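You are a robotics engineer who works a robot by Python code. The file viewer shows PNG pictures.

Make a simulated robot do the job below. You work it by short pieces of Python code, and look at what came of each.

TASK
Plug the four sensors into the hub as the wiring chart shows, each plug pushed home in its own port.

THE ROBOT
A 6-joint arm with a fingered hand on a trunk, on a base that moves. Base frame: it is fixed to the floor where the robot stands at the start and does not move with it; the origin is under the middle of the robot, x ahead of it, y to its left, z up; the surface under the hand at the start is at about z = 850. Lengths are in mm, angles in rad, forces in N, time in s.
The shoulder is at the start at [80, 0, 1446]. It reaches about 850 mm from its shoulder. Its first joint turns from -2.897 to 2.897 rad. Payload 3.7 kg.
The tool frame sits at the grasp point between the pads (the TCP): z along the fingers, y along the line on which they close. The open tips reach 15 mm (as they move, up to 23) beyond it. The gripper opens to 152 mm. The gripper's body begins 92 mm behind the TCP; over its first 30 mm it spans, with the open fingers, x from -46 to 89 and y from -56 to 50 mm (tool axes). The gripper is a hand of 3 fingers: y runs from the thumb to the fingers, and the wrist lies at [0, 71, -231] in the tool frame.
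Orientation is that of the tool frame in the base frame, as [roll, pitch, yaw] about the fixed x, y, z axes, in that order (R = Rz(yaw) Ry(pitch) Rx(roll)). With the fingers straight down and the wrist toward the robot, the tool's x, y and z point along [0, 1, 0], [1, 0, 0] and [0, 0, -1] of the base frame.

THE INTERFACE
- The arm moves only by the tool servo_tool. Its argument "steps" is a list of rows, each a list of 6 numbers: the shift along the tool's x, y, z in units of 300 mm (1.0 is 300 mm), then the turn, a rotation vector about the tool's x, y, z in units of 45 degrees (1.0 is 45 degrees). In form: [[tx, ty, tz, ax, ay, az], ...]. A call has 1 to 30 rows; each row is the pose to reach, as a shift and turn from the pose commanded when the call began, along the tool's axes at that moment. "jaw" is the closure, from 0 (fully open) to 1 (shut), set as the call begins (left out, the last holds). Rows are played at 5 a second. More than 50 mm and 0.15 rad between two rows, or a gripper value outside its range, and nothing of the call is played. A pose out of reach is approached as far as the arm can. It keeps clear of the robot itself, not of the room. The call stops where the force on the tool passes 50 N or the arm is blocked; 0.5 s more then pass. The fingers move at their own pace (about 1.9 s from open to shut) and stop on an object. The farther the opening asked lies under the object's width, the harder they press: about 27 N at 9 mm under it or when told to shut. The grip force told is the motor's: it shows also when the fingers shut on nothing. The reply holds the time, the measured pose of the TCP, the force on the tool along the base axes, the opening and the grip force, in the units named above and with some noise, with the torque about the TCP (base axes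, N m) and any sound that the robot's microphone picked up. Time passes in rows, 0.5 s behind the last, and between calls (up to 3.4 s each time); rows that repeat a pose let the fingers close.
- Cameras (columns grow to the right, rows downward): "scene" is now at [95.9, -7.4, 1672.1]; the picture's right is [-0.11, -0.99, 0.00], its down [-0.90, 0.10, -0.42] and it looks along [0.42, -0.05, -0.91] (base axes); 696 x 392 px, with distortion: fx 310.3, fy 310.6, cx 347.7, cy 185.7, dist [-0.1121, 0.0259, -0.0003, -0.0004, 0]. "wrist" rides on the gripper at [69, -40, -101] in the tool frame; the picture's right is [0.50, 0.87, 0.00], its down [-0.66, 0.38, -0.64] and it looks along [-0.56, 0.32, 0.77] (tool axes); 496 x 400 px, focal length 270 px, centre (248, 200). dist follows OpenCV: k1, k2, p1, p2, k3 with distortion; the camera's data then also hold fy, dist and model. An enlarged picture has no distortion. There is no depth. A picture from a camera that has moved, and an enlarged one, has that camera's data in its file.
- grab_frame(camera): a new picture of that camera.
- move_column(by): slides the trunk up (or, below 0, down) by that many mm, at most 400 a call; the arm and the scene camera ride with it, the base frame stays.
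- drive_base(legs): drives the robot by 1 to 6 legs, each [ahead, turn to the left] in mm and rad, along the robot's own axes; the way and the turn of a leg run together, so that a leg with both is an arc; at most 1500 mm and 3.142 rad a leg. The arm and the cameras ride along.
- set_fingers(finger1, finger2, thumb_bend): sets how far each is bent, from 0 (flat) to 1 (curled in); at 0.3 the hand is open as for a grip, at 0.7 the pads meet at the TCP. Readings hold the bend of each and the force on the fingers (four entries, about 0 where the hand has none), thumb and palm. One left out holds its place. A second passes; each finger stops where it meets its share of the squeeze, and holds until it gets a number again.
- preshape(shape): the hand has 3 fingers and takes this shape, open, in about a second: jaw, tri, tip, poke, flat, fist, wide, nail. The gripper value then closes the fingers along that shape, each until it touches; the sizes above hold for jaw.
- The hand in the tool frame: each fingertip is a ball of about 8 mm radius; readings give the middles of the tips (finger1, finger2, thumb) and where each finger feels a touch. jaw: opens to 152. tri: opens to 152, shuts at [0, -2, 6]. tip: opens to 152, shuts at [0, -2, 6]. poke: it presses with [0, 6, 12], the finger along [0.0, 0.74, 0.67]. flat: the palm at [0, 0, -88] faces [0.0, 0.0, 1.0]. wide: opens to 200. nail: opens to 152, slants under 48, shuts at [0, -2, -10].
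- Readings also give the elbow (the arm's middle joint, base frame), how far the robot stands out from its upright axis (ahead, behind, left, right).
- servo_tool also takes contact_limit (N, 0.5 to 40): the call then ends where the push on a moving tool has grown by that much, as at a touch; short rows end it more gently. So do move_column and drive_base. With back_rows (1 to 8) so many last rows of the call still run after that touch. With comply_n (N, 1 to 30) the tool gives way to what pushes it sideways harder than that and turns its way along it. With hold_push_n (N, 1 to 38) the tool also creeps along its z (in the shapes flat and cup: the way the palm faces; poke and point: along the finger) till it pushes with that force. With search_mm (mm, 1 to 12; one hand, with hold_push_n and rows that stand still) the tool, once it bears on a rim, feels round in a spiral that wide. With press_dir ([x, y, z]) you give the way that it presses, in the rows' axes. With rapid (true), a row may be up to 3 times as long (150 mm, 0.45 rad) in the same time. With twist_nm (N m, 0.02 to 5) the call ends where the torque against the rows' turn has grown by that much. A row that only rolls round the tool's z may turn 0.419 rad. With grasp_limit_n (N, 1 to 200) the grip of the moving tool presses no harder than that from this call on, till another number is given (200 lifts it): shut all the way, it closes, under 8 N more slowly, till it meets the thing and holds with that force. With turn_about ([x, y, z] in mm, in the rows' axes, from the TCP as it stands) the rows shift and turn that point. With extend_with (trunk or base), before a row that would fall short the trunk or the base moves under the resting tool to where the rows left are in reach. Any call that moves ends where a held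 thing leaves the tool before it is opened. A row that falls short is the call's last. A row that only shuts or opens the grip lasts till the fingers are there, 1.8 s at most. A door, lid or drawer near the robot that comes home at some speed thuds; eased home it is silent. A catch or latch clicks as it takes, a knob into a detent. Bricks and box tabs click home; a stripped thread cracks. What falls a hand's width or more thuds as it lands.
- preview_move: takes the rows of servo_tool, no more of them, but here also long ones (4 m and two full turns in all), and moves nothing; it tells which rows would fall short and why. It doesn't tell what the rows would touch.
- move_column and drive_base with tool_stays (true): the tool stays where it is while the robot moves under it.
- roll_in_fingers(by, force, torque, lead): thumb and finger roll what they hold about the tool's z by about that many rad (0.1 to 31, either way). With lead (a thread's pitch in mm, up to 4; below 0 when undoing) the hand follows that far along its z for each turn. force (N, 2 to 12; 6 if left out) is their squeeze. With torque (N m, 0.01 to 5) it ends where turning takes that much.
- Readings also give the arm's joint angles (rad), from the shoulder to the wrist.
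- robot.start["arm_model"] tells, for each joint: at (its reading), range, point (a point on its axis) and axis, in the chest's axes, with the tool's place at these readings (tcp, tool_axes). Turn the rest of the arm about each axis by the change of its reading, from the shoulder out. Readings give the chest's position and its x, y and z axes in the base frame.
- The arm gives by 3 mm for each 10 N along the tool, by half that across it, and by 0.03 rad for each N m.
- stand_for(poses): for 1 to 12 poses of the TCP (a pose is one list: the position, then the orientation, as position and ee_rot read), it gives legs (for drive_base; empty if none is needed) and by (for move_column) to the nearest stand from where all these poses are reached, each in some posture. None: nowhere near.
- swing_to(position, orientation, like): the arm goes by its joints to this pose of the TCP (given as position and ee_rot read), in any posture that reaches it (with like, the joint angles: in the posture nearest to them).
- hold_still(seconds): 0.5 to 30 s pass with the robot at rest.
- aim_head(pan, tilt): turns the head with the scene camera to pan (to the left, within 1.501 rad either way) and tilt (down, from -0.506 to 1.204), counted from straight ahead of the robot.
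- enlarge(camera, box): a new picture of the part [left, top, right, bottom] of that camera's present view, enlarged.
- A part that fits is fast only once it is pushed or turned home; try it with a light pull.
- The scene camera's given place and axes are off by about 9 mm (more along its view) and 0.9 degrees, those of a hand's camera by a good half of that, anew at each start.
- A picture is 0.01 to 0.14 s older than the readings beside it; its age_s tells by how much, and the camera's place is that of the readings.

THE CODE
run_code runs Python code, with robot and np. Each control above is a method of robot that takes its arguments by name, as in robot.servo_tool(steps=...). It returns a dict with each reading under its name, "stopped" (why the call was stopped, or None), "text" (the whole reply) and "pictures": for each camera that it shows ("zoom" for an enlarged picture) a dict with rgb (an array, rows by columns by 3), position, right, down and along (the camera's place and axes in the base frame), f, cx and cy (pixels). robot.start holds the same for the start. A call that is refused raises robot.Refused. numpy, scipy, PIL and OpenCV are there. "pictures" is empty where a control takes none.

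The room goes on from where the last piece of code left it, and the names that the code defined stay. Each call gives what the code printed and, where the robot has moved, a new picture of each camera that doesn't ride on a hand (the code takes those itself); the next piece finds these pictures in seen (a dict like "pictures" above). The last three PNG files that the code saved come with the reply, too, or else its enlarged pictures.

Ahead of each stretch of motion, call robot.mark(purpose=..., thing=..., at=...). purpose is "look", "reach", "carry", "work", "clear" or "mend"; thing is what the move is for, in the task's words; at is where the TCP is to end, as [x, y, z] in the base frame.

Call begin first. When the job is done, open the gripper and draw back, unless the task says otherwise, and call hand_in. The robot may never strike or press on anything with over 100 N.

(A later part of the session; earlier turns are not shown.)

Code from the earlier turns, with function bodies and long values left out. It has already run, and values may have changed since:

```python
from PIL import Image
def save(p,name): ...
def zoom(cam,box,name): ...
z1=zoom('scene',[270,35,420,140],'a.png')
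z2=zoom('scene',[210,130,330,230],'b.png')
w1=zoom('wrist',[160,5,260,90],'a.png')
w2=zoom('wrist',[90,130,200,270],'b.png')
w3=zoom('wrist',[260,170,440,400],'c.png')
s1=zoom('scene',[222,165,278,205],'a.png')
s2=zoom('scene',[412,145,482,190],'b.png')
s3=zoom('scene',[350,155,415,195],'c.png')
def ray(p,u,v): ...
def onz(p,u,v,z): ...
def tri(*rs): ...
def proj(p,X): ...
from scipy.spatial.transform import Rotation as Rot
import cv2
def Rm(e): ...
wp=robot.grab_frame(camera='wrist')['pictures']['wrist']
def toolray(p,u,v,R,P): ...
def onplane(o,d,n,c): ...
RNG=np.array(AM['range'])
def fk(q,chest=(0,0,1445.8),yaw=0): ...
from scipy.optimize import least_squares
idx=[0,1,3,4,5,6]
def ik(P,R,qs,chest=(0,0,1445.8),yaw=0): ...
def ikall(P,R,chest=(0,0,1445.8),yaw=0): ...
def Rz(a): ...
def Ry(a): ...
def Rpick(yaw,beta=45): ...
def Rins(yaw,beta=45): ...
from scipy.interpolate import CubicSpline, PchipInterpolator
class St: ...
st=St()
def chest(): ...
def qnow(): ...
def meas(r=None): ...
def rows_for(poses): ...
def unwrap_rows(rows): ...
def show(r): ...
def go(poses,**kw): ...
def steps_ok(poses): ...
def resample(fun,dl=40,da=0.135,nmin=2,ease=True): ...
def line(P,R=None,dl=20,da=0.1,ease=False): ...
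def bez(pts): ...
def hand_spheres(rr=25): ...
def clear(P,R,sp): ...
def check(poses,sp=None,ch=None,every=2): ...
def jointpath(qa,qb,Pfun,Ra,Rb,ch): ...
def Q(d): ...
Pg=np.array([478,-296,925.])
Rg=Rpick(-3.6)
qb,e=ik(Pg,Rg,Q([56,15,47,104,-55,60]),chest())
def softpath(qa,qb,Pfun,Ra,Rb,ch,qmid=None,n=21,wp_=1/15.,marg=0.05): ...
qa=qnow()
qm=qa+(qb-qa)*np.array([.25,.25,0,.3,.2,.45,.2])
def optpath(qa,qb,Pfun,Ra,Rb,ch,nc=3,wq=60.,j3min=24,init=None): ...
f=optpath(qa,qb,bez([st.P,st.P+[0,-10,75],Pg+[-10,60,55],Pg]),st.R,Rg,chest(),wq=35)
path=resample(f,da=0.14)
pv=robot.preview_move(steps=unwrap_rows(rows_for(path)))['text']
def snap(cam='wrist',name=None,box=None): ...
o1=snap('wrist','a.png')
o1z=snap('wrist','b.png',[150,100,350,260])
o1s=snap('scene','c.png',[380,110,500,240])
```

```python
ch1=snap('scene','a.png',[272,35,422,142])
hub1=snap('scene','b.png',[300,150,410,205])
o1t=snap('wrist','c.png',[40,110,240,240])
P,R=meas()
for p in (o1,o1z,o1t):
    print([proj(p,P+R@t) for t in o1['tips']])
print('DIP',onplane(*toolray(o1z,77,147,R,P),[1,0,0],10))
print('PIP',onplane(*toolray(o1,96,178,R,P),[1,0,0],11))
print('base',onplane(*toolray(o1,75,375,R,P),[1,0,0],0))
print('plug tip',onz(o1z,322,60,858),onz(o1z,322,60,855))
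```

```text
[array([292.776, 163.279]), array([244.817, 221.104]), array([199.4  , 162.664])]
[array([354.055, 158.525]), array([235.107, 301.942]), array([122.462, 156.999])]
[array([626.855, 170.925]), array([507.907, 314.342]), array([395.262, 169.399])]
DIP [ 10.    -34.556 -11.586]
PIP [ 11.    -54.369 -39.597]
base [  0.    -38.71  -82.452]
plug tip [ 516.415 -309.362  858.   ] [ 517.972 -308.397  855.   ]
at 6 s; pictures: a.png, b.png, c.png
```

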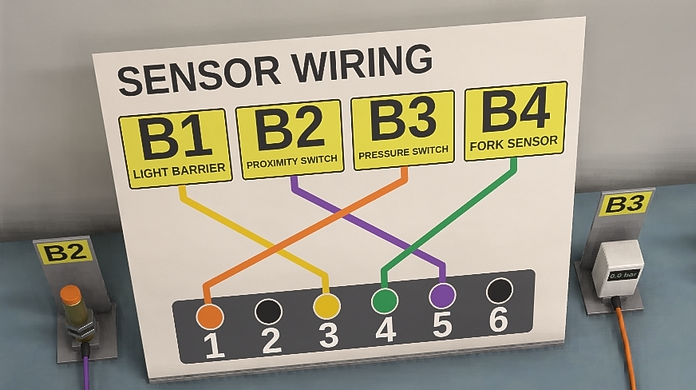

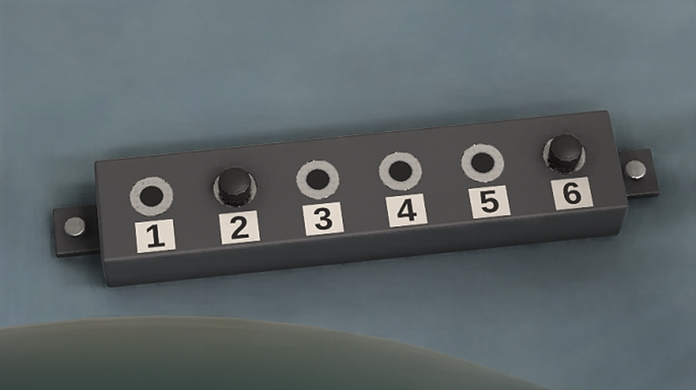

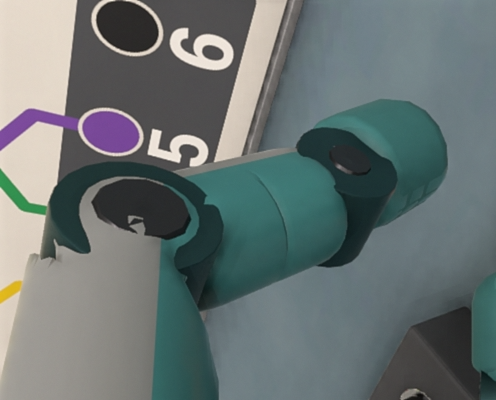

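```python
o1h=snap('wrist','a.png',[125,225,255,375])
o1c=snap('wrist','b.png',[30,25,190,185])
o1p=snap('wrist','c.png',[255,105,345,185])
```

```text
at 6 s; pictures: a.png, b.png, c.png
```

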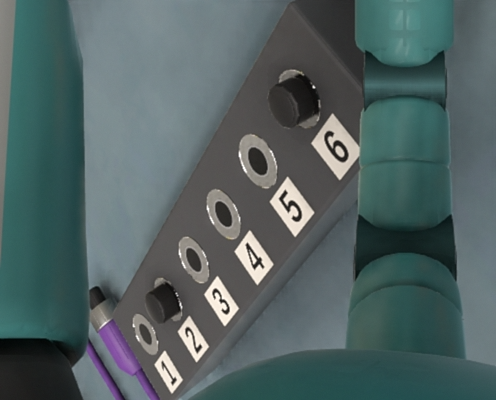

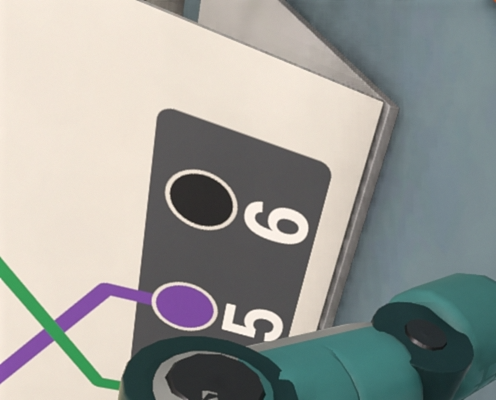

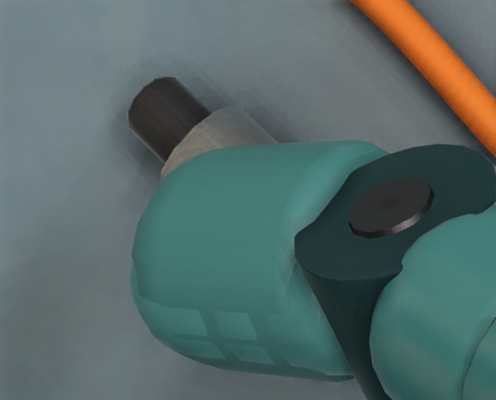

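```python
o1s2=snap('scene','a.png',[405,135,495,195])
ch2=snap('scene','b.png',[335,100,420,140])
o1f=snap('wrist','c.png',[200,185,295,335])
```

```text
at 6 s; pictures: a.png, b.png, c.png
```

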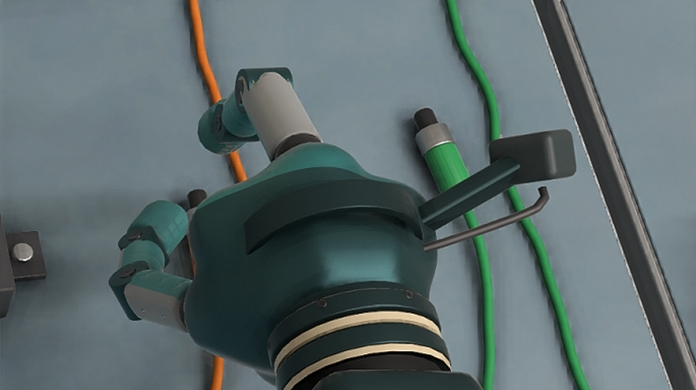

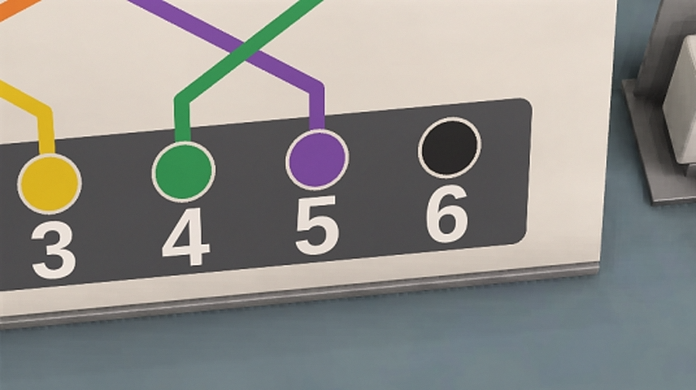

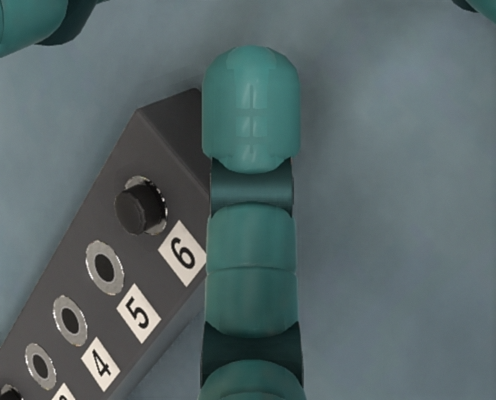

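```python
for p in (o1,o1z,o1t,o1h,o1c,o1p): print(p['position'],p['along'],p['right'])
for p in (w1,w2,w3,wp): print(p['position'],p['along'],p['right'])
for p in (z1,s3,o1s,hub1,ch2): print(p['position'],p['along'],p['right'])
def blob(p,uv,rad,kind='dark',thr=None):
    im=np.asarray(p['rgb']).astype(np.float32);g=cv2.GaussianBlur(im,(0,0),1.0)
    u,v=int(uv[0]),int(uv[1]);ref=g[v-2:v+3,u-2:u+3].reshape(-1,3).mean(0)
    d=np.linalg.norm(g-ref,axis=2);m=(d<(thr or 60)).astype(np.uint8)
    yy,xx=np.mgrid[:m.shape[0],:m.shape[1]];m[(xx-u)**2+(yy-v)**2>rad**2]=0
    n,l=cv2.connectedComponents(m);m=(l==l[v,u])
    return np.array([xx[m].mean(),yy[m].mean()]),m.sum()
OBS=[]
def add(name,p,uv,cam,view,sig=1.0,rad=None,thr=None):
    if rad:
        c,n=blob(p,uv,rad,thr=thr);print(name,view,uv,c,n);uv=c
    OBS.append(dict(name=name,p=p,uv=np.array(uv,float)+0.5,cam=cam,view=view,sig=sig))
for n,uv in (('1',(151,196)),('3',(317,179)),('4',(400,171)),('5',(483,163))): add('p'+n,hub1,uv,'s','s1',1.0,18,80)
add('p1',w1,(239,202),'w','w0',1.5,75,60)
for n,uv in (('3',(288,92)),('4',(241,203)),('5',(203,292))): add('p'+n,w2,uv,'w','w0',1.0,32,70)
for n,uv in (('1',(146,334)),('3',(194,259)),('4',(224,214)),('5',(258,160))): add('p'+n,o1h,uv,'w','w1',1.0,18,70)
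add('c3',ch2,(49,184),'s','s1',1.5);add('c4',ch2,(183.5,171.5),'s','s1',1.5);add('c5',ch2,(317,159),'s','s1',1.5);add('c6',ch2,(449,147),'s','s1',1.5,40,150)
add('c3',w3,(306,176),'w','w0',1.5);add('c4',w3,(228,227),'w','w0',1.5);add('c5',w3,(168,267),'w','w0',1.5)
add('c5',o1c,(185,306),'w','w1',1.5);add('c6',o1c,(201,199),'w','w1',1.5,50,150)
add('ck',ch2,(317,89),'s','s1',2.5);add('ck',w3,(195,319),'w','w0',2);add('ck',o1c,(106,289),'w','w1',2)
add('cc',ch2,(599,261),'s','s1',2);add('cc',o1c,(384,100),'w','w1',2)
add('otip',s2,(175.5,170),'s','s0',3);add('otip',o1p,(150,100),'w','w1',4)
add('ptip',z2,(444,150),'s','s0',2);add('ptip',o1h,(96,292),'w','w1',2)
add('p4',s3,(161,182),'s','s0',1.5,25,80);add('p5',s3,(287,169),'s','s0',1.5,25,80)
```

```text
[ 430.8 -362.4 1022.9] [ 0.346  0.54  -0.767] [-0.644 -0.457 -0.613]
[ 430.8 -362.4 1022.9] [ 0.346  0.54  -0.767] [-0.644 -0.457 -0.613]
[ 430.8 -362.4 1022.9] [ 0.346  0.54  -0.767] [-0.644 -0.457 -0.613]
[ 430.8 -362.4 1022.9] [ 0.346  0.54  -0.767] [-0.644 -0.457 -0.613]
[ 430.8 -362.4 1022.9] [ 0.346  0.54  -0.767] [-0.644 -0.457 -0.613]
[ 430.8 -362.4 1022.9] [ 0.346  0.54  -0.767] [-0.644 -0.457 -0.613]
[ 497.    39.5 1023.7] [ 0.323 -0.558 -0.765] [ 0.865  0.501 -0.   ]
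[ 497.    39.5 1023.7] [ 0.323 -0.558 -0.765] [ 0.865  0.501 -0.   ]
[ 497.    39.5 1023.7] [ 0.323 -0.558 -0.765] [ 0.865  0.501 -0.   ]
[ 497.    39.5 1023.7] [ 0.323 -0.558 -0.765] [ 0.865  0.501 -0.   ]
[  95.9   -7.4 1672.1] [ 0.422 -0.047 -0.905] [-0.111 -0.994  0.   ]
[  95.9   -7.4 1672.1] [ 0.422 -0.047 -0.905] [-0.111 -0.994  0.   ]
[  95.9   -7.5 1672.1] [ 0.422 -0.047 -0.905] [-0.111 -0.994  0.   ]
[  95.9   -7.5 1672.1] [ 0.422 -0.047 -0.905] [-0.111 -0.994  0.   ]
[  95.9   -7.5 1672.1] [ 0.422 -0.047 -0.905] [-0.111 -0.994  0.   ]
p1 s1 (151, 196) [151.03 195.76] 362
p3 s1 (317, 179) [317.378 179.003] 360
p4 s1 (400, 171) [399.914 170.667] 360
p5 s1 (483, 163) [482.169 162.355] 355
p1 w0 (239, 202) [238.399 202.469] 8640
p3 w0 (288, 92) [288.846  93.541] 1358
p4 w0 (241, 203) [240.946 203.327] 950
p5 w0 (203, 292) [202.875 292.265] 672
p1 w1 (146, 334) [145.12  333.646] 158
p3 w1 (194, 259) [193.346 259.449] 214
p4 w1 (224, 214) [223.216 213.636] 269
p5 w1 (258, 160) [257.417 160.774] 350
c6 s1 (449, 147) [449.024 147.406] 2336
c6 w1 (201, 199) [201.022 199.472] 2512
p4 s0 (161, 182) [160.974 182.172] 850
p5 s0 (287, 169) [287.317 169.347] 839
at 6 s; pictures: none, as the robot has not moved
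```

```python
CAL={'w':np.zeros(6),'s':np.zeros(6)}
def Cm(p): return np.array([p['right'],p['down'],p['along']]).T
def corr(p,cam,cal=None,dv=None):
    c=(cal or CAL)[cam]; c=c if dv is None else c+dv
    C=Cm(p);C2=C@Rot.from_rotvec(c[3:]).as_matrix()
    q=dict(p);q['position']=np.array(p['position'])+C@c[:3];q['right'],q['down'],q['along']=C2.T;return q
FIX={}
def bundle(verbose=True,extra=None):
    names=sorted({o['name'] for o in OBS if o['name'] not in FIX});views=sorted({o['view'] for o in OBS})
    X0=[tri(*[ray(corr(o['p'],o['cam']),*o['uv']) for o in OBS if o['name']==n])[0] for n in names]
    def un(x):
        cal={'w':x[:6],'s':x[6:12]};V=dict(zip(views,x[12:12+6*len(views)].reshape(-1,6)))
        X=dict(zip(names,x[12+6*len(views):].reshape(-1,3)));X.update(FIX);return cal,V,X
    def g(x):
        cal,V,X=un(x);res=[]
        for o in OBS: res+=list((proj(corr(o['p'],o['cam'],cal,V[o['view']]),X[o['name']])-o['uv'])/o['sig'])
        res+=list(cal['w']/np.array([3,3,3,.006,.006,.006]))+list(cal['s']/np.array([5,5,8,.01,.01,.01]))
        for v in views: res+=list(V[v]/(np.array([.3,.3,.3,.0012,.0012,.0012]) if v[0]=='w' else np.array([.2,.2,.2,.0003,.0003,.0003])))
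        zs=[X[k][2] for k in ('p1','p3','p4','p5')];res+=[(z-np.mean(zs))/0.1 for z in zs]
        if extra: res+=list(extra(cal,V,X))
        return np.array(res)
    x0=np.r_[CAL['w'],CAL['s'],np.zeros(6*len(views)),np.ravel(X0)]
    s=least_squares(g,x0,x_scale='jac');cal,V,X=un(s.x);CAL.update(cal)
    cov=np.linalg.inv(s.jac.T@s.jac);sd=np.sqrt(np.diag(cov))
    if verbose:
        print('cost',2*s.cost,len(s.fun)-len(x0));print('w',cal['w'][:3],np.degrees(cal['w'][3:]),sd[:3]);print('s',cal['s'][:3],np.degrees(cal['s'][3:]),sd[6:9])
        for i,n in enumerate(names): print(n,X[n],sd[12+6*len(views)+3*i:][:3])
        print([ (o['name'],o['view'],np.round(s.fun[2*i:2*i+2],1).tolist()) for i,o in enumerate(OBS) if np.abs(s.fun[2*i:2*i+2]).max()>1.5])
    return X,V
XW,VW=bundle()
P,R=meas();print('cam in tool',R.T@(o1['position']-P),R.T@Cm(o1))
print([proj(corr(o1z,'w'),P+R@t) for t in o1['tips']])
print([proj(corr(o1s2,'s'),P+R@t) for t in o1['tips']])
```

```text
cost 4.397128715498227 32
w [ 1.574  0.152 -0.997] [-0.175 -0.213  0.044] [1.859 2.006 2.398]
s [2.703 0.613 2.909] [-0.152  0.482 -0.029] [3.908 3.894 6.626]
c3 [680.785 -62.997 897.93 ] [2.848 1.31  3.496]
c4 [ 680.938 -114.371  897.884] [2.731 1.147 3.465]
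c5 [ 681.263 -165.446  897.882] [2.531 0.897 3.322]
c6 [ 681.077 -216.471  898.143] [2.641 1.043 3.389]
cc [ 655.153 -278.392  851.782] [2.756 1.327 3.883]
ck [ 694.471 -165.314  922.735] [2.684 1.057 3.214]
otip [ 515.322 -308.249  855.665] [1.812 1.462 4.026]
p1 [495.313   5.848 875.893] [1.454 1.486 3.378]
p3 [495.422 -70.01  875.9  ] [1.33  0.882 3.375]
p4 [ 495.271 -107.929  875.894] [1.288 0.644 3.373]
p5 [ 495.257 -145.89   875.911] [1.265 0.526 3.372]
ptip [547.11   93.17  852.556] [2.27  2.82  3.861]
[]
cam in tool [  70.074  -39.566 -101.229] [[ 0.501 -0.663 -0.557]
 [ 0.866  0.384  0.321]
 [ 0.001 -0.643  0.766]]
[array([347.353, 156.215]), array([230.698, 298.866]), array([117.526, 154.995])]
[array([266.743, 216.54 ]), array([167.633, 218.923]), array([223.636, 135.006])]
at 6 s; pictures: none, as the robot has not moved
```

```python
a40=np.radians(40)
MR=np.array([[.5,np.sqrt(.75),0],[-np.sqrt(.75)*np.cos(a40),.5*np.cos(a40),-np.sin(a40)],[-np.sqrt(.75)*np.sin(a40),.5*np.sin(a40),np.cos(a40)]]).T
MP=np.array([69.2,-40,-100.8])
def toolpose(p):
    U,_,Vt=np.linalg.svd(Cm(p)@MR.T);R=U@Vt
    return np.array(p['position'])-R@MP,R
print(toolpose(o1)[0],st.P,np.degrees(Rot.from_matrix(toolpose(o1)[1]@st.R.T).as_rotvec()),toolpose(wp)[0])
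def sph(p,X,rad):
    d=X-p['position'];L=np.linalg.norm(d);d=d/L;e1=np.cross(d,[0.3,0.2,1]);e1/=np.linalg.norm(e1);e2=np.cross(d,e1)
    c=X-d*rad*rad/L;rr=rad*np.sqrt(1-(rad/L)**2)
    return np.array([proj(p,c+rr*(np.cos(t)*e1+np.sin(t)*e2)) for t in np.linspace(0,2*np.pi,40)])
def draw(p,curves,name,k=2):
    im=cv2.resize(np.ascontiguousarray(np.asarray(p['rgb']).astype(np.uint8)),None,fx=k,fy=k,interpolation=cv2.INTER_CUBIC)
    for c,col in curves: cv2.polylines(im,[np.round((np.array(c)*k-0.5)*16).astype(np.int32)],False,col,1,cv2.LINE_AA,4)
    Image.fromarray(im).save(name)
def tipsr(r): return np.array([[r*.866,r*.5,6],[-r*.866,r*.5,6],[0,-r,6]])
Pt,Rt=toolpose(o1)
draw(o1z,[(sph(o1z,Pt+Rt@t,8),(255,0,0)) for t in tipsr(25.4)]+[(sph(o1z,Pt+Rt@t,10),(255,255,0)) for t in tipsr(25.4)],'a.png')
Pw,Rw=toolpose(wp)
draw(wp,[(sph(wp,Pw+Rw@t,8),(255,0,0)) for t in tipsr(84.3)]+[(sph(wp,Pw+Rw@t,10),(255,255,0)) for t in tipsr(84.3)],'b.png')
sc=corr(o1s2,'s')
draw(o1s2,[(sph(sc,Pt+Rt@t,8),(255,0,0)) for t in tipsr(25.4)]+[(sph(sc,Pt+Rt@MP,4),(255,255,0))],'c.png')
```

```text
[ 477.76  -295.432  923.606] [ 478. -296.  925.] [0.339 0.156 0.018] [537.174 -29.848 923.071]
at 6 s; pictures: a.png, b.png, c.png
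```

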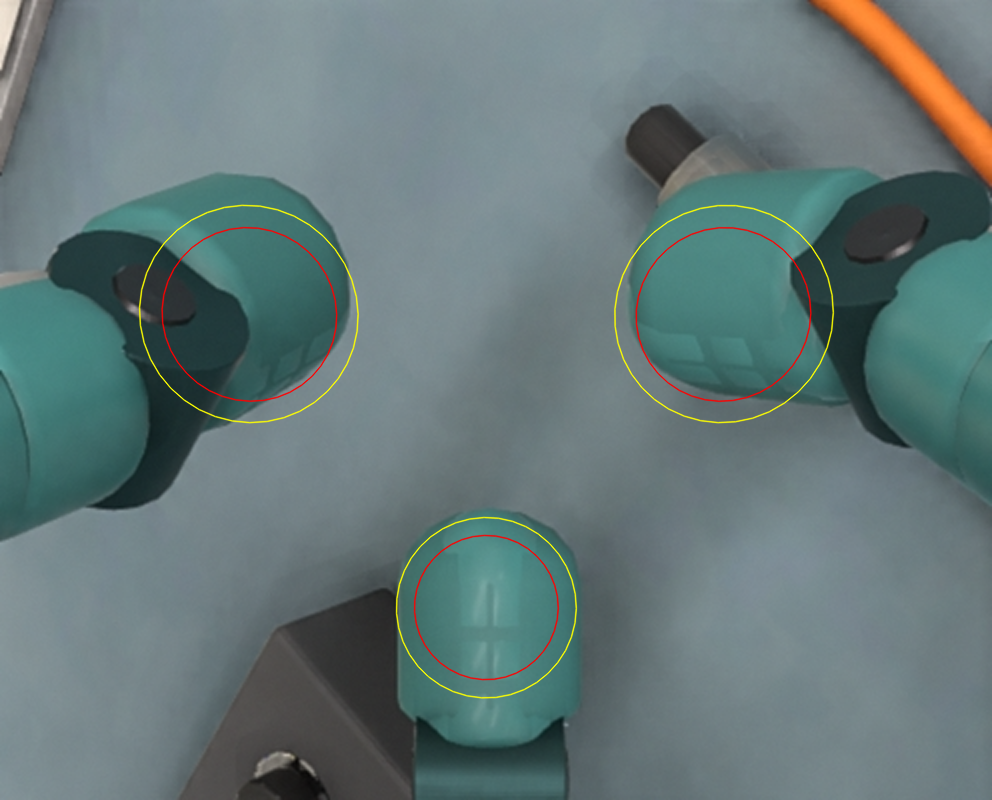

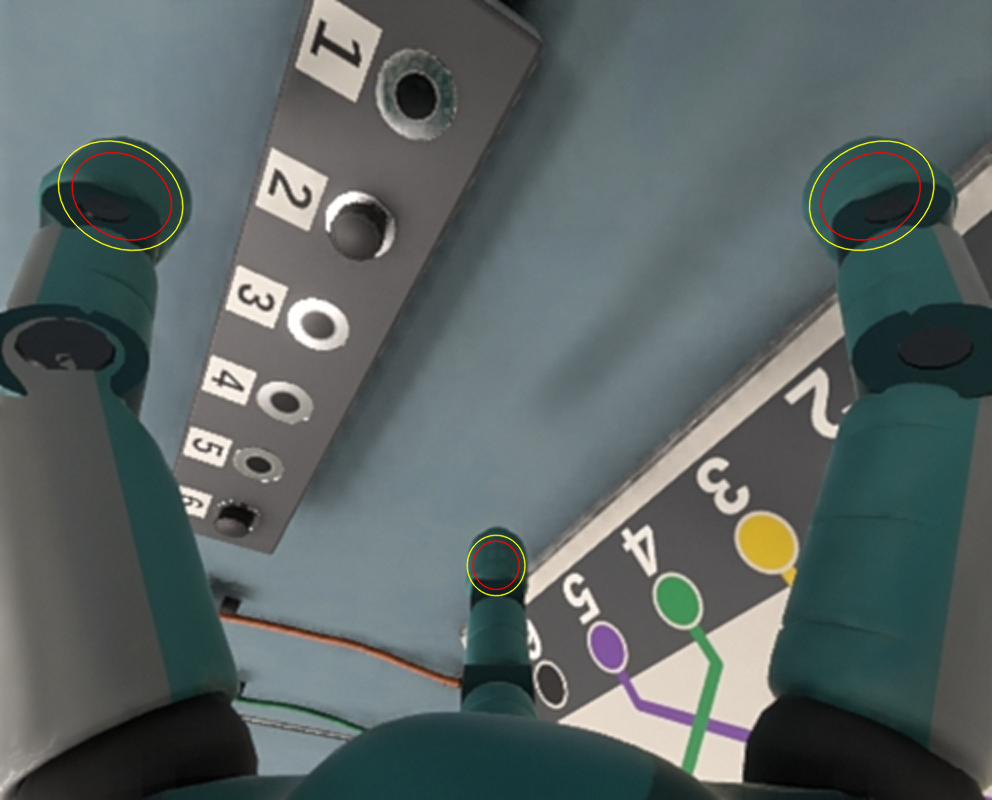

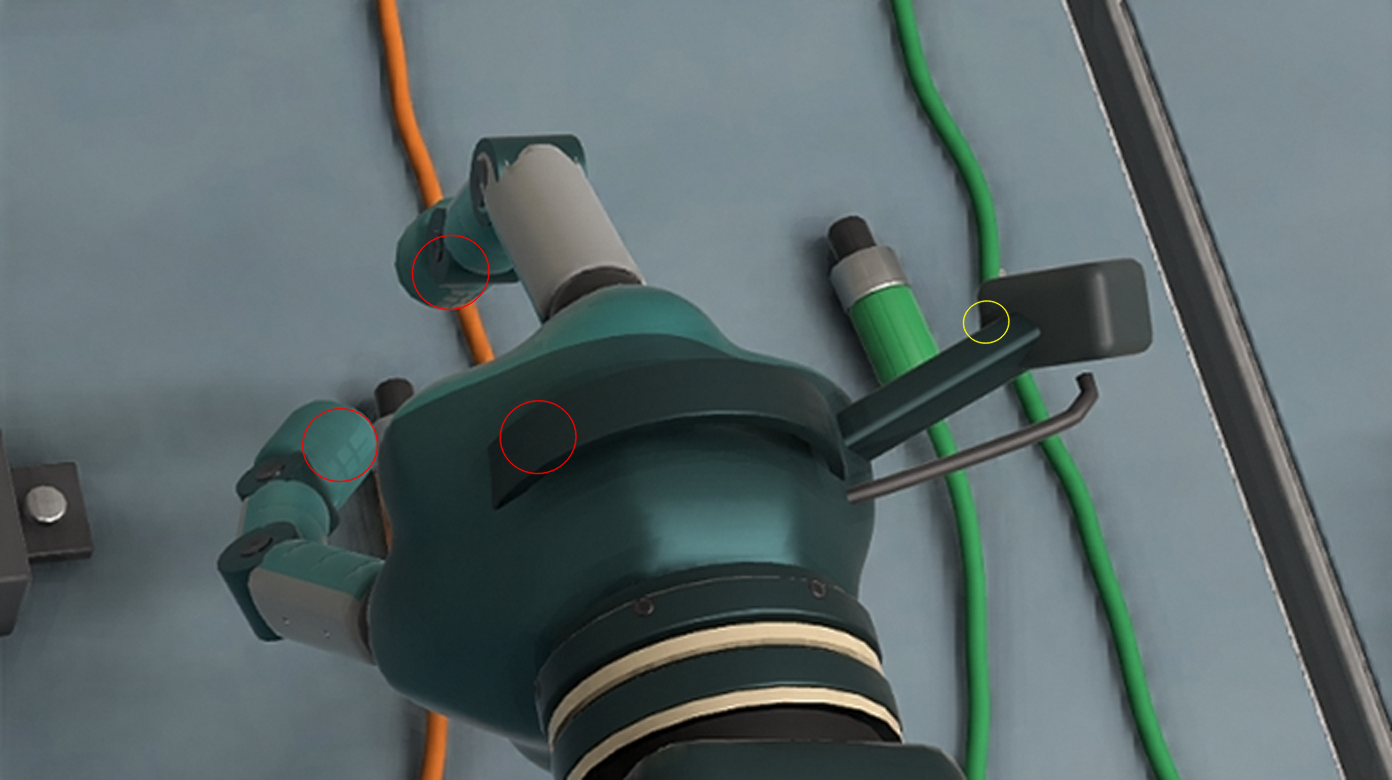

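```python
def fingercons(cal,V,X):
    res=[]
    for p,rr,du,su,sv in ((o1z,25.4,2.0,1.0,4.0),(wp,84.3,0.9,0.5,2.0)):
        Pt,Rt=toolpose(p);T=[Pt+Rt@t for t in tipsr(rr)];pc=corr(p,'w',cal)
        D=np.array([proj(pc,t)-proj(p,t) for t in T])
        res+=[(D[1,0]-du)/su,((D[0,0]+D[2,0])/2-du)/su,D[1,1]/sv,(D[0,1]+D[2,1])/2/sv,(D[0,0]-D[2,0])/sv]
    return res
XW,VW=bundle(extra=fingercons)
def plugpose(zc):
    out={}
    for n,p,a_,b_ in (('y',s1,(358.5,96),(342,252)),('o',s2,(175.5,170),(201,301)),('g',s2,(480,63),(536,185)),('p',z2,(444,150),(444,208))):
        pc=corr(p,'s');A=onz(pc,*a_,zc);B=onz(pc,*b_,zc);yw=np.degrees(np.arctan2(*(A-B)[[1,0]]));out[n]=(A,yw)
        print(n,A,B,round(np.linalg.norm(A-B),1),round(yw,1))
    return out
PL=plugpose(856)
pc=corr(s2,'s')
print('orange cable',[np.round(onz(pc,*q,850.5)[:2],1) for q in [(213,60),(252,190),(261,235),(265,280),(278,330),(295,380)]])
print('green cable',[np.round(onz(pc,*q,850.5)[:2],1) for q in [(573,60),(580,130),(606,185),(636,245),(655,320)]])
print('orange cable by wrist',[np.round(onz(corr(o1,'w'),*q,850.5)[:2],1) for q in [(290,79),(325,103),(350,133),(385,156),(440,195)]])
pc=corr(s1,'s');print('yellow widths',np.linalg.norm(onz(pc,328,135,856)-onz(pc,381,139,856)),np.linalg.norm(onz(pc,322,200,856)-onz(pc,374,204,856)),np.linalg.norm(onz(pc,343,105,856)-onz(pc,373,107,856)))
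print('yellow edge pts',[onz(pc,*q,856) for q in [(358.5,96),(355.5,127),(352,160),(346,229),(342,252)]])
```

```text
cost 10.081596105126119 42
w [-0.152 -0.405 -0.258] [-0.36  -0.079 -0.112] [0.402 0.59  0.52 ]
s [2.644 0.448 7.459] [-0.161  0.529 -0.23 ] [3.877 3.806 3.058]
c3 [679.089 -62.923 898.434] [1.562 0.873 1.549]
c4 [ 679.356 -113.958  898.575] [1.368 0.919 1.433]
c5 [ 679.934 -164.772  898.541] [0.87  0.67  0.901]
c6 [ 679.975 -215.485  898.789] [1.154 0.711 1.073]
cc [ 654.299 -277.191  852.939] [1.634 0.761 1.659]
ck [ 693.08  -164.572  923.223] [1.042 0.811 0.94 ]
otip [ 515.828 -307.383  856.632] [1.214 0.797 2.117]
p1 [494.444   4.871 876.672] [0.44  0.456 0.694]
p3 [494.87  -70.388 876.674] [0.405 0.486 0.685]
p4 [ 494.889 -108.097  876.667] [0.4   0.49  0.681]
p5 [ 495.043 -145.866  876.686] [0.409 0.507 0.679]
ptip [545.461  91.809 853.447] [1.296 1.863 1.679]
[]
y [537.406 219.554 856.   ] [485.464 223.349 856.   ] 52.1 -4.2
o [ 516.298 -307.424  856.   ] [ 464.874 -304.825  856.   ] 51.5 -2.9
g [ 547.768 -426.505  856.   ] [ 496.881 -432.719  856.   ] 51.3 7.0
p [545.61   91.934 856.   ] [495.737  93.848 856.   ] 49.9 -2.2
orange cable [array([ 562.3, -333. ]), array([ 508.3, -334.7]), array([ 490.4, -333.6]), array([ 473. , -330.9]), array([ 453.6, -330.8]), array([ 434.4, -332.1])]
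green cable [array([ 548.5, -463.4]), array([ 519.8, -457.6]), array([ 496.9, -460.4]), array([ 472.5, -464. ]), array([ 443.4, -461.9])]
orange cable by wrist [array([ 531.4, -333.5]), array([ 500.6, -334.8]), array([ 475.8, -329.9]), array([ 451.2, -331.7]), array([ 416.7, -333. ])]
yellow widths 16.229605388800184 15.765356877035588 9.213614586831321
yellow edge pts [array([537.406, 219.554, 856.   ]), array([526.871, 220.239, 856.   ]), array([515.779, 221.053, 856.   ]), array([492.913, 222.338, 856.   ]), array([485.464, 223.349, 856.   ])]
at 6 s; pictures: none, as the robot has not moved
```

```python
BETA=50;PIN=np.array([0,10.4,7.])
def tcp_for(pin,R): return np.array(pin,float)-R@PIN
Rg=Rpick(-2.9,BETA)
pin=np.array([476.6,-305.2,879])
path=line(tcp_for(pin,Rg),Rg,dl=14);path.append(path[-1]);check(path)
r=go(path,jaw=0.815)
o2=snap('wrist');o2z=snap('wrist',None,[170,95,350,240])
def cyl(p,A,d,segs):
    out=[];d=np.array(d,float)
    e1=np.cross(d,p['position']-A);e1/=np.linalg.norm(e1);e2=np.cross(d,e1)
    for s0,r0,s1_,r1 in segs:
        for s_,r_ in ((s0,r0),(s1_,r1)):
            out.append(([proj(p,A-d*s_+r_*(np.cos(t)*e1+np.sin(t)*e2)) for t in np.linspace(0,2*np.pi,30)],(0,255,255)))
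        for sg in (1,-1): out.append(([proj(p,A-d*s0+sg*r0*e1),proj(p,A-d*s1_+sg*r1*e1)],(0,255,255)))
    return out
SEG=[(0,4.5,10,4.5),(10,8,21,8),(21,7.7,44.5,7.7),(44.5,7.7,52,4)]
def dirv(yw): return Rz(yw)@[1,0,0]
pc=corr(o2z,'w')
draw(o2z,cyl(pc,np.array([516,-307.4,856.5]),dirv(-2.9),SEG),'a.png')
save(o2,'b.png')
print(toolpose(o2)[0],st.P)
```

```text
4 rows [np.float64(11.596867350694772), 0.029372328801797746]
0 [ 478. -299.  914.] [ 57.  10.  67.  96. -54.  76.] 0.0 [ 40.  59. 162. 150.]
2 [ 478. -305.  891.] [ 59.  14.  52. 105. -59.  62.] 0.0 [ 17.  61. 152. 150.]
3 [ 478. -305.  891.] [ 59.  14.  52. 105. -59.  62.] 0.0 [ 17.  61. 152. 150.]
t 7.2 | stopped None | position [477.0, -304.5, 891.9] | ee_rot [-2.269, 0.001, -1.625] | ft_force [-0.7, 1.1, 0.8] | torque [-0.03, -0.01, 0.02] | gripper_width 29.0 | finger_force 0.0 | bend [0.63, 0.63, 0.63] | finger forces [0.1, 0.0, 0.0, 0.0, 0.1, 0.0] | fingertips [[18.8, 11.2, 5.5], [-18.8, 10.9, 4.6], [0.1, -22.2, 6.3]] | q [ 59.  14.  52. 105. -59.  62.] chest [-0.4, 0.2, 1445.8]
   joints allow a turn about the tool's z of [0.873, -4.887]
[ 477.026 -305.289  892.776] [ 477.921 -305.267  891.466]
at 7 s; pictures: scene, a.png, b.png
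```

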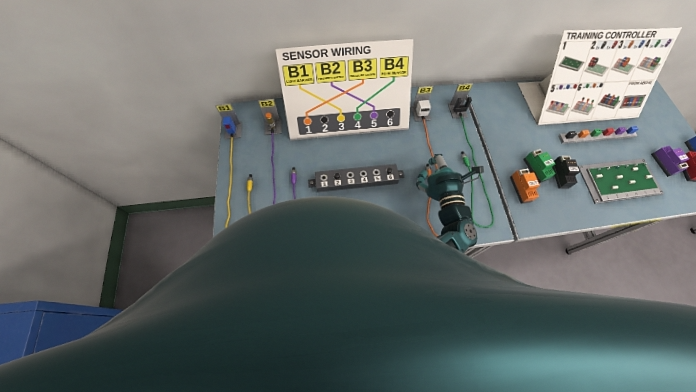

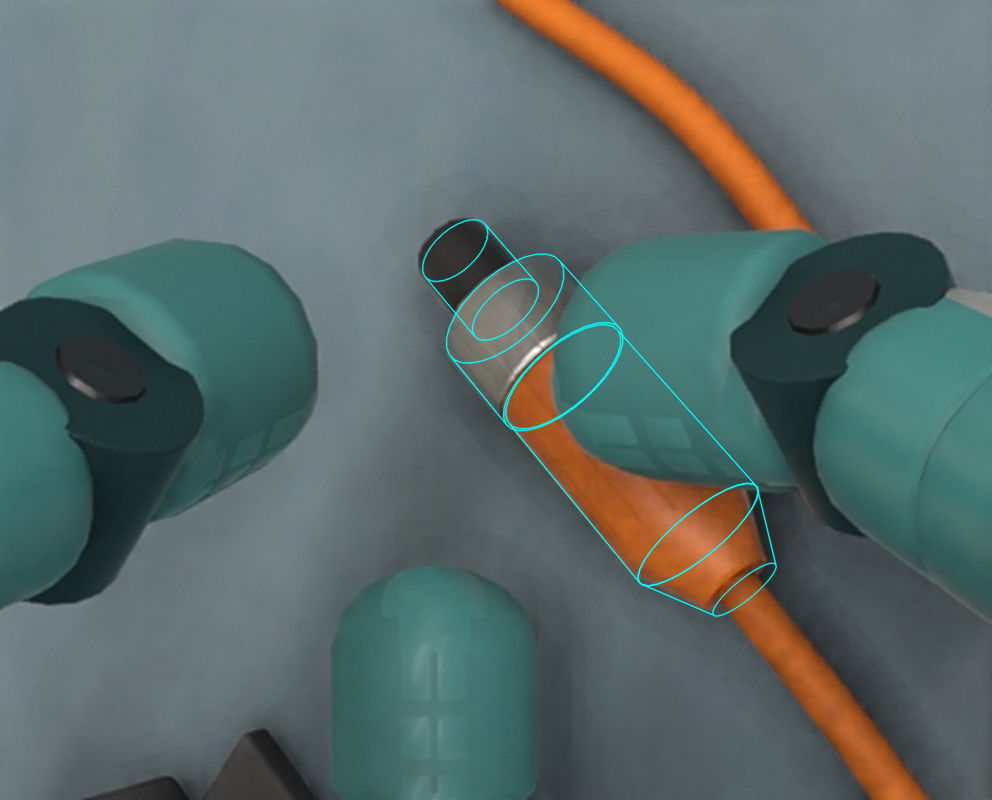

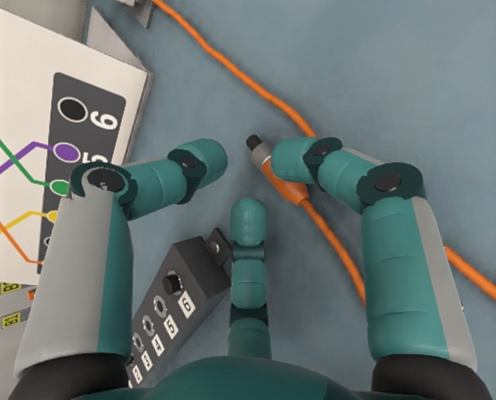

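```python
pin=np.array([476.8,-305.2,854.5])
path=line(tcp_for(pin,Rg),Rg,dl=3.5)
r=go(path,contact_limit=4)
print(r['text'])
o3=snap('wrist');o3z=snap('wrist',None,[170,95,350,240])
Pt,Rt=toolpose(o3);print('pinch',Pt+Rt@PIN,'tips',[Pt+Rt@np.array(t) for t in r['fingertips']])
draw(o3z,cyl(corr(o3z,'w'),np.array([516,-307.4,856.5]),dirv(-2.9),SEG),'a.png')
```

```text
t 9.3 | stopped stopped in row 8: the force on the tool changed by as much as was asked; the commanded pose now lies on the row's line, as far along as the tool got | position [476.8, -305.4, 873.0] | ee_rot [-2.27, 0.0, -1.624] | ft_force [-0.5, -0.5, 2.4] | torque [-0.07, 0.03, -0.03] | gripper_width 27.2 | finger_force 0.1 | bend [0.63, 0.62, 0.62] | finger forces [0.1, 0.1, 0.1, 0.0, 0.1, 0.1] | fingertips [[18.0, 11.5, 6.6], [-18.7, 11.0, 5.4], [0.1, -22.2, 6.3]] | q [ 59.  17.  42. 109. -61.  54.] chest [-0.3, 0.2, 1445.9]
   joints allow a turn about the tool's z of [1.047, -4.887]
   stopped in row 8 the force on the tool changed by as much as was asked; the commanded pose now lies on the row's line, as far along as the tool got
t: 9.3
position: [476.8, -305.4, 873.0]
ee_rot: [-2.27, 0.0, -1.624]
ft_force: [-0.5, -0.5, 2.4]
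torque: [-0.07, 0.03, -0.03]
gripper_width: 27.2
finger_force: 0.1
shape: jaw
bend: [0.63, 0.62, 0.62]
finger forces: [0.1, 0.1, 0.1, 0.0, 0.1, 0.1]
fingertips: [[18.0, 11.5, 6.6], [-18.7, 11.0, 5.4], [0.1, -22.2, 6.3]]
joint angles: [1.033, 0.3, 0.0, 0.735, 1.899, -1.072, 0.949]
elbow: [150.3, -117.0, 1125.7]
joints allow a turn about the tool's z of: [1.047, -4.887]
trunk travel left (down, up): [-806.0, 34.0]
robot x, y, heading: [0.3, 1.6, -0.002]
stands out: [506.0, 268.0, 304.0, 397.0]
chest position: [-0.3, 0.2, 1445.9]
chest axes: [[1.0, -0.0001, 0.0004], [0.0001, 1.0, 0.0], [-0.0004, 0.0, 1.0]]
head pan, tilt: [-0.112, 1.133]
stopped in row 8: the force on the tool changed by as much as was asked; the commanded pose now lies on the row's line, as far along as the tool got
pinch [ 473.573 -304.878  859.844] tips [array([ 471.624, -322.801,  859.253]), array([ 472.937, -286.12 ,  860.417]), array([ 493.946, -306.048,  885.277])]
at 9 s; pictures: scene, a.png
```

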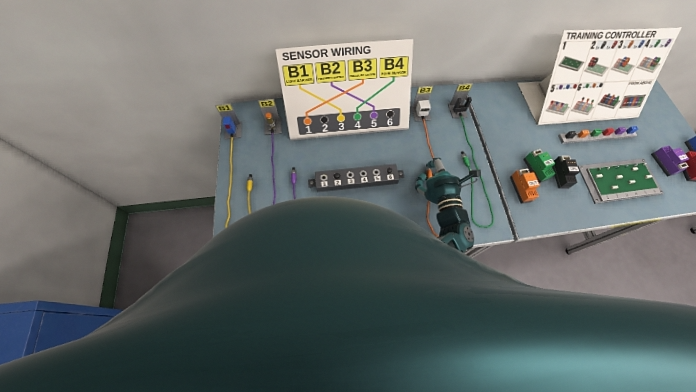

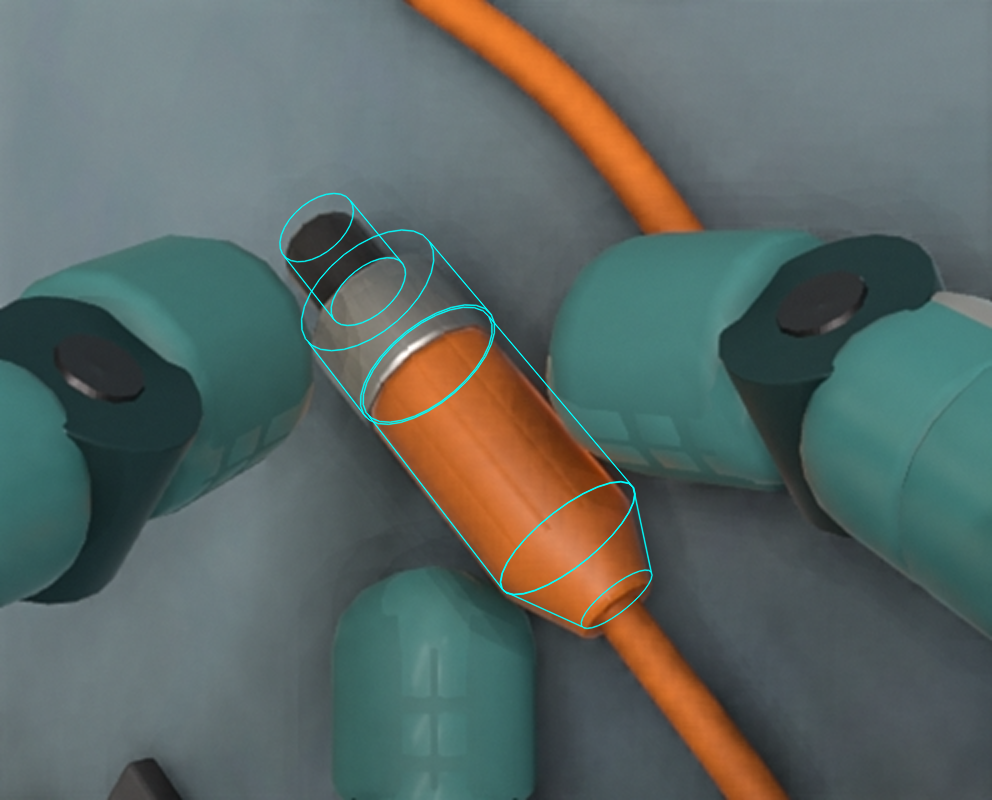

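```python
def fingers(**kw):
    r=robot.set_fingers(**kw);st.r=r;st.log.append(r);show(r);return r
r=fingers(finger1=0.72,finger2=0.72,thumb_bend=0.68)
print(r['text'])
o4z=snap('wrist','a.png',[170,95,350,240])
```

```text
t 10.3 | stopped None | position [475.7, -305.0, 871.5] | ee_rot [-2.27, 0.001, -1.624] | ft_force [-1.6, 0.9, 1.2] | torque [0.0, 0.01, 0.01] | gripper_width 7.9 | finger_force 8.8 | bend [0.66, 0.66, 0.68] | finger forces [8.2, 8.6, 0.0, 0.0, 0.0, 0.0] | fingertips [[11.2, 6.9, 7.5], [-13.3, 6.7, 7.8], [0.4, -12.0, 5.6]] | q [ 59.  17.  42. 109. -61.  54.] chest [-0.1, 0.3, 1445.9]
   mean force [-0.87, -0.41, 1.64]
   touch [[7.9, 7.3, 8.6], [-7.0, 8.4, 9.1], None]
t: 10.3
position: [475.7, -305.0, 871.5]
ee_rot: [-2.27, 0.001, -1.624]
ft_force: [-1.6, 0.9, 1.2]
mean force: [-0.87, -0.41, 1.64]
torque: [0.0, 0.01, 0.01]
gripper_width: 7.9
finger_force: 8.8
shape: fingers
bend: [0.66, 0.66, 0.68]
finger forces: [8.2, 8.6, 0.0, 0.0, 0.0, 0.0]
fingertips: [[11.2, 6.9, 7.5], [-13.3, 6.7, 7.8], [0.4, -12.0, 5.6]]
touch: [[7.9, 7.3, 8.6], [-7.0, 8.4, 9.1], -]
joint angles: [1.031, 0.302, 0.0, 0.73, 1.902, -1.072, 0.948]
elbow: [150.3, -117.0, 1125.7]
trunk travel left (down, up): [-806.0, 34.0]
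robot x, y, heading: [0.3, 1.6, -0.002]
stands out: [500.0, 268.0, 304.0, 396.0]
chest position: [-0.1, 0.3, 1445.9]
chest axes: [[1.0, 0.0001, 0.0003], [-0.0001, 1.0, 0.0], [-0.0003, 0.0, 1.0]]
head pan, tilt: [-0.112, 1.133]
at 10 s; pictures: scene, a.png
```

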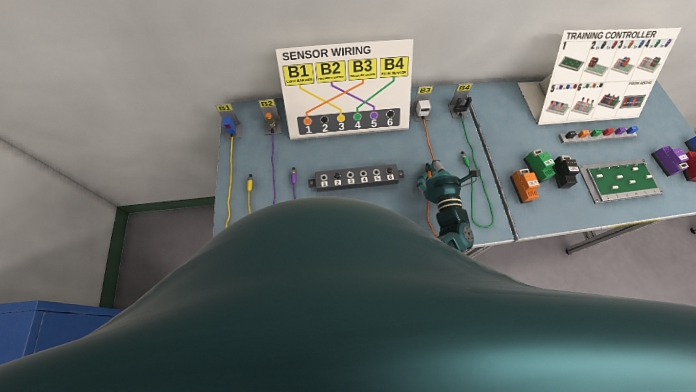

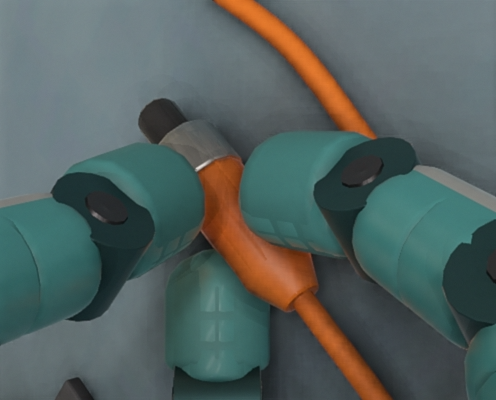

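```python
r=fingers(thumb_bend=0.70)
robot.mark(purpose='carry',thing='orange plug of B3 to port 1',at=[494,5,915])
st.P=np.array([476.4,-305.1,872.0]);st.R=Rg
path=line(st.P+[-2,4,45],Rg,dl=9)
r=go(path)
o5=snap('wrist','b.png');o5z=snap('wrist','a.png',[170,95,350,240])
o5s=snap('scene','c.png',[400,135,490,195])
```

```text
t 11.2 | stopped None | position [475.6, -305.0, 871.5] | ee_rot [-2.27, 0.001, -1.624] | ft_force [-0.9, 0.1, 2.6] | torque [-0.01, 0.04, 0.01] | gripper_width 4.5 | finger_force 8.5 | bend [0.66, 0.66, 0.7] | finger forces [8.4, 8.6, 0.0, 0.0, 0.0, 0.0] | fingertips [[11.2, 6.9, 7.5], [-13.3, 6.7, 7.8], [-0.4, -7.4, 5.5]] | q [ 59.  17.  42. 109. -61.  54.] chest [-0.2, 0.4, 1445.9]
   mean force [-0.75, 0.33, 1.75]
   touch [[6.4, 8.2, 8.3], [-6.7, 7.6, 8.5], None]
t 12.8 | stopped None | position [474.5, -301.1, 914.7] | ee_rot [-2.27, 0.0, -1.624] | ft_force [-0.4, 0.7, -0.5] | torque [-0.03, 0.01, -0.01] | gripper_width 4.6 | finger_force 7.4 | bend [0.66, 0.66, 0.7] | finger forces [7.7, 7.6, 0.0, 0.1, 0.1, 0.0] | fingertips [[11.2, 6.9, 7.5], [-13.3, 6.7, 7.8], [-0.4, -7.4, 5.5]] | q [ 59.  10.  63. 100. -58.  71.] chest [0.2, 0.2, 1445.9]
   touch [[7.1, 7.4, 9.5], [-7.2, 7.7, 9.2], None]
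   joints allow a turn about the tool's z of [0.873, -4.887]
at 13 s; pictures: scene, b.png, a.png, c.png
```

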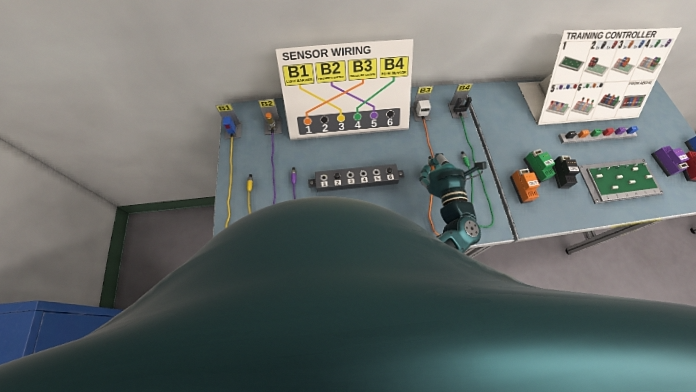

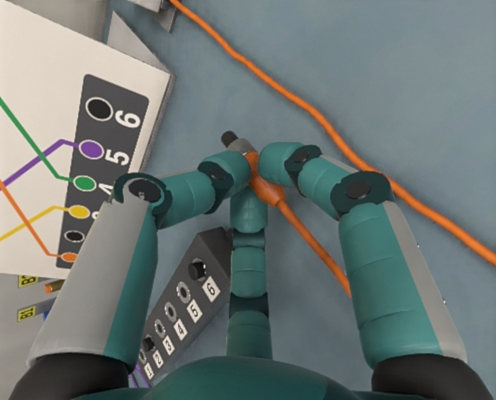

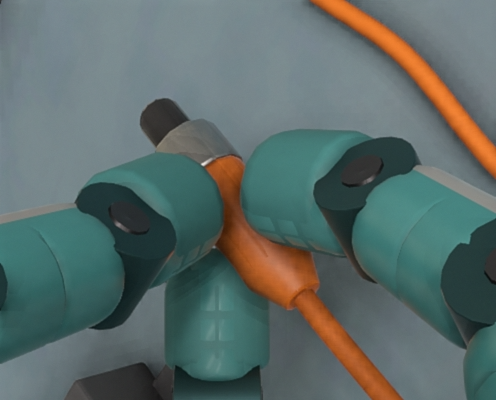

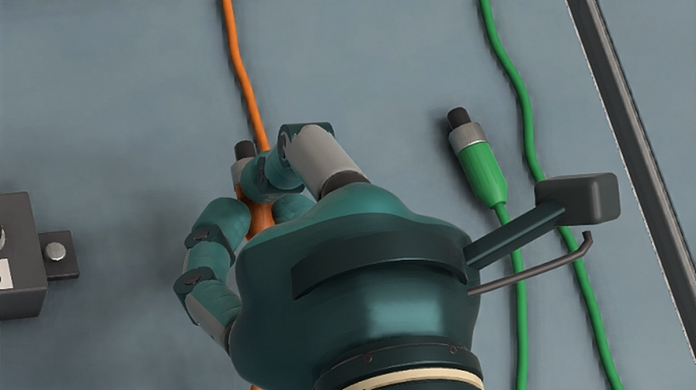

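```python
def toolcam(p):
    C=MR@Rot.from_rotvec(CAL['w'][3:]).as_matrix()
    q=dict(p);q['position']=MP+MR@CAL['w'][:3];q['right'],q['down'],q['along']=C.T;return q
tc=toolcam(o5z)
SEG=[(0,4.5,10.5,4.5),(10.5,8,20.5,8),(20.5,7.6,44,7.6),(44,7.6,51,4)]
for x in (-1,0,1):
    A=onplane(*ray(tc,158,115),[1,0,0],x);B=onplane(*ray(tc,301,299),[1,0,0],x)
    d=(A-B)/np.linalg.norm(A-B);print(x,A,B,np.linalg.norm(A-B),np.degrees(np.arctan2(d[2],-d[1])))
A=onplane(*ray(tc,158,115),[1,0,0],0);B=onplane(*ray(tc,301,299),[1,0,0],0);d=(A-B)/np.linalg.norm(A-B)
draw(o5z,cyl(tc,A,d,SEG),'a.png')
Pt,Rt=toolpose(o5s) if False else meas()
draw(o5s,cyl(corr(o5s,'s'),Pt+Rt@A,Rt@d,SEG),'b.png')
TIP,DIR=A,d
def Rup(yaw,d):
    R=Rins(yaw,BETA);v=R@d;ax=np.cross(v,[0,0,-1]);n=np.linalg.norm(ax)
    return Rot.from_rotvec(ax/n*np.arcsin(n)).as_matrix()@R if n>1e-9 else R
Ri=Rup(45,DIR);Pi=np.r_[XW['p1'][:2],894]-Ri@TIP
qa=qnow();qb,e=ik(Pi,Ri,Q([-10,42,35,-3,-81,146]),chest());print(Pi,np.degrees(qb[idx]),e)
f=optpath(qa,qb,bez([st.P,st.P+[-25,40,50],Pi+[-70,-70,45],Pi+[0,0,25],Pi]),st.R,Ri,chest(),wq=35)
path=resample(f,dl=25,da=0.11)
sp=np.vstack([hand_spheres(13),np.r_[TIP,4.5]])
check(path,sp)
print(np.round([P+R@TIP for P,R in path[::2]]))
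print(robot.preview_move(steps=unwrap_rows(rows_for(path)))['text'])
```

```text
-1 [ -1.    -13.938  43.927] [-1.    18.512  3.147] 52.1152686168263 51.48992257770814
0 [  0.    -14.313  41.876] [ 0.    17.677  1.674] 51.37642318412333 51.489922577708136
1 [  1.    -14.688  39.825] [ 1.    16.842  0.201] 50.63757775142037 51.48992257770813
[504.962  15.389 935.68 ] [ -9.042  36.513  54.04    0.873 -89.361 144.039] 4.773143494613739e-13
25 rows [np.float64(18.391764421397376), 0.10751264888306923]
0 [ 471. -298.  923.] [ 61.  11.  64.  98. -62.  74.] 0.0 [ 52.  69. 147. 143.]
2 [ 463. -274.  939.] [ 62.  14.  65.  92. -73.  86.] 0.0 [ 67.  62. 163. 152.]
4 [ 460. -240.  948.] [ 61.  17.  65.  86. -82.  95.] 0.0 [ 74.  36. 173. 160.]
6 [ 459. -204.  954.] [ 57.  20.  65.  81. -89. 103.] 0.0 [ 78.  31. 181. 167.]
8 [ 459. -168.  959.] [ 51.  22.  66.  75. -94. 110.] 0.0 [ 80.  33. 188. 156.]
10 [ 461. -132.  962.] [ 44.  25.  66.  69. -98. 116.] 0.0 [ 80.  33. 173. 132.]
12 [466. -96. 963.] [  36.   27.   65.   62. -100.  123.] 0.0 [ 78.  31. 149. 108.]
14 [473. -61. 963.] [  26.   30.   64.   53. -101.  128.] 0.0 [ 74.  27. 127.  87.]
16 [482. -29. 960.] [  17.   33.   63.   42. -101.  133.] 0.0 [ 67.  20. 108.  70.]
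18 [491.  -4. 954.] [  8.  35.  61.  31. -98. 137.] 0.0 [59. 12. 93. 57.]
20 [498.  11. 947.] [  0.  36.  59.  18. -95. 140.] 0.0 [50.  3. 84. 47.]
22 [504.  16. 939.] [ -6.  37.  56.   6. -91. 143.] 0.0 [42. -4. 78. 41.]
24 [505.  15. 936.] [ -9.  37.  54.   1. -89. 144.] 0.0 [40. -4. 76. 39.]
[[ 512. -298.  907.]
 [ 503. -264.  922.]
 [ 496. -222.  929.]
 [ 488. -179.  933.]
 [ 481. -138.  934.]
 [ 474. -100.  934.]
 [ 470.  -65.  932.]
 [ 470.  -34.  928.]
 [ 473.   -9.  922.]
 [ 479.    8.  913.]
 [ 486.   14.  905.]
 [ 492.   10.  897.]
 [ 494.    5.  894.]]
every row is in reach
fingertips at the last pose, as now bent (base frame): [[507.0, -1.0, 934.0], [489.0, 17.0, 934.0], [508.0, 17.0, 926.0]]
at 13 s; pictures: scene, a.png, b.png
```

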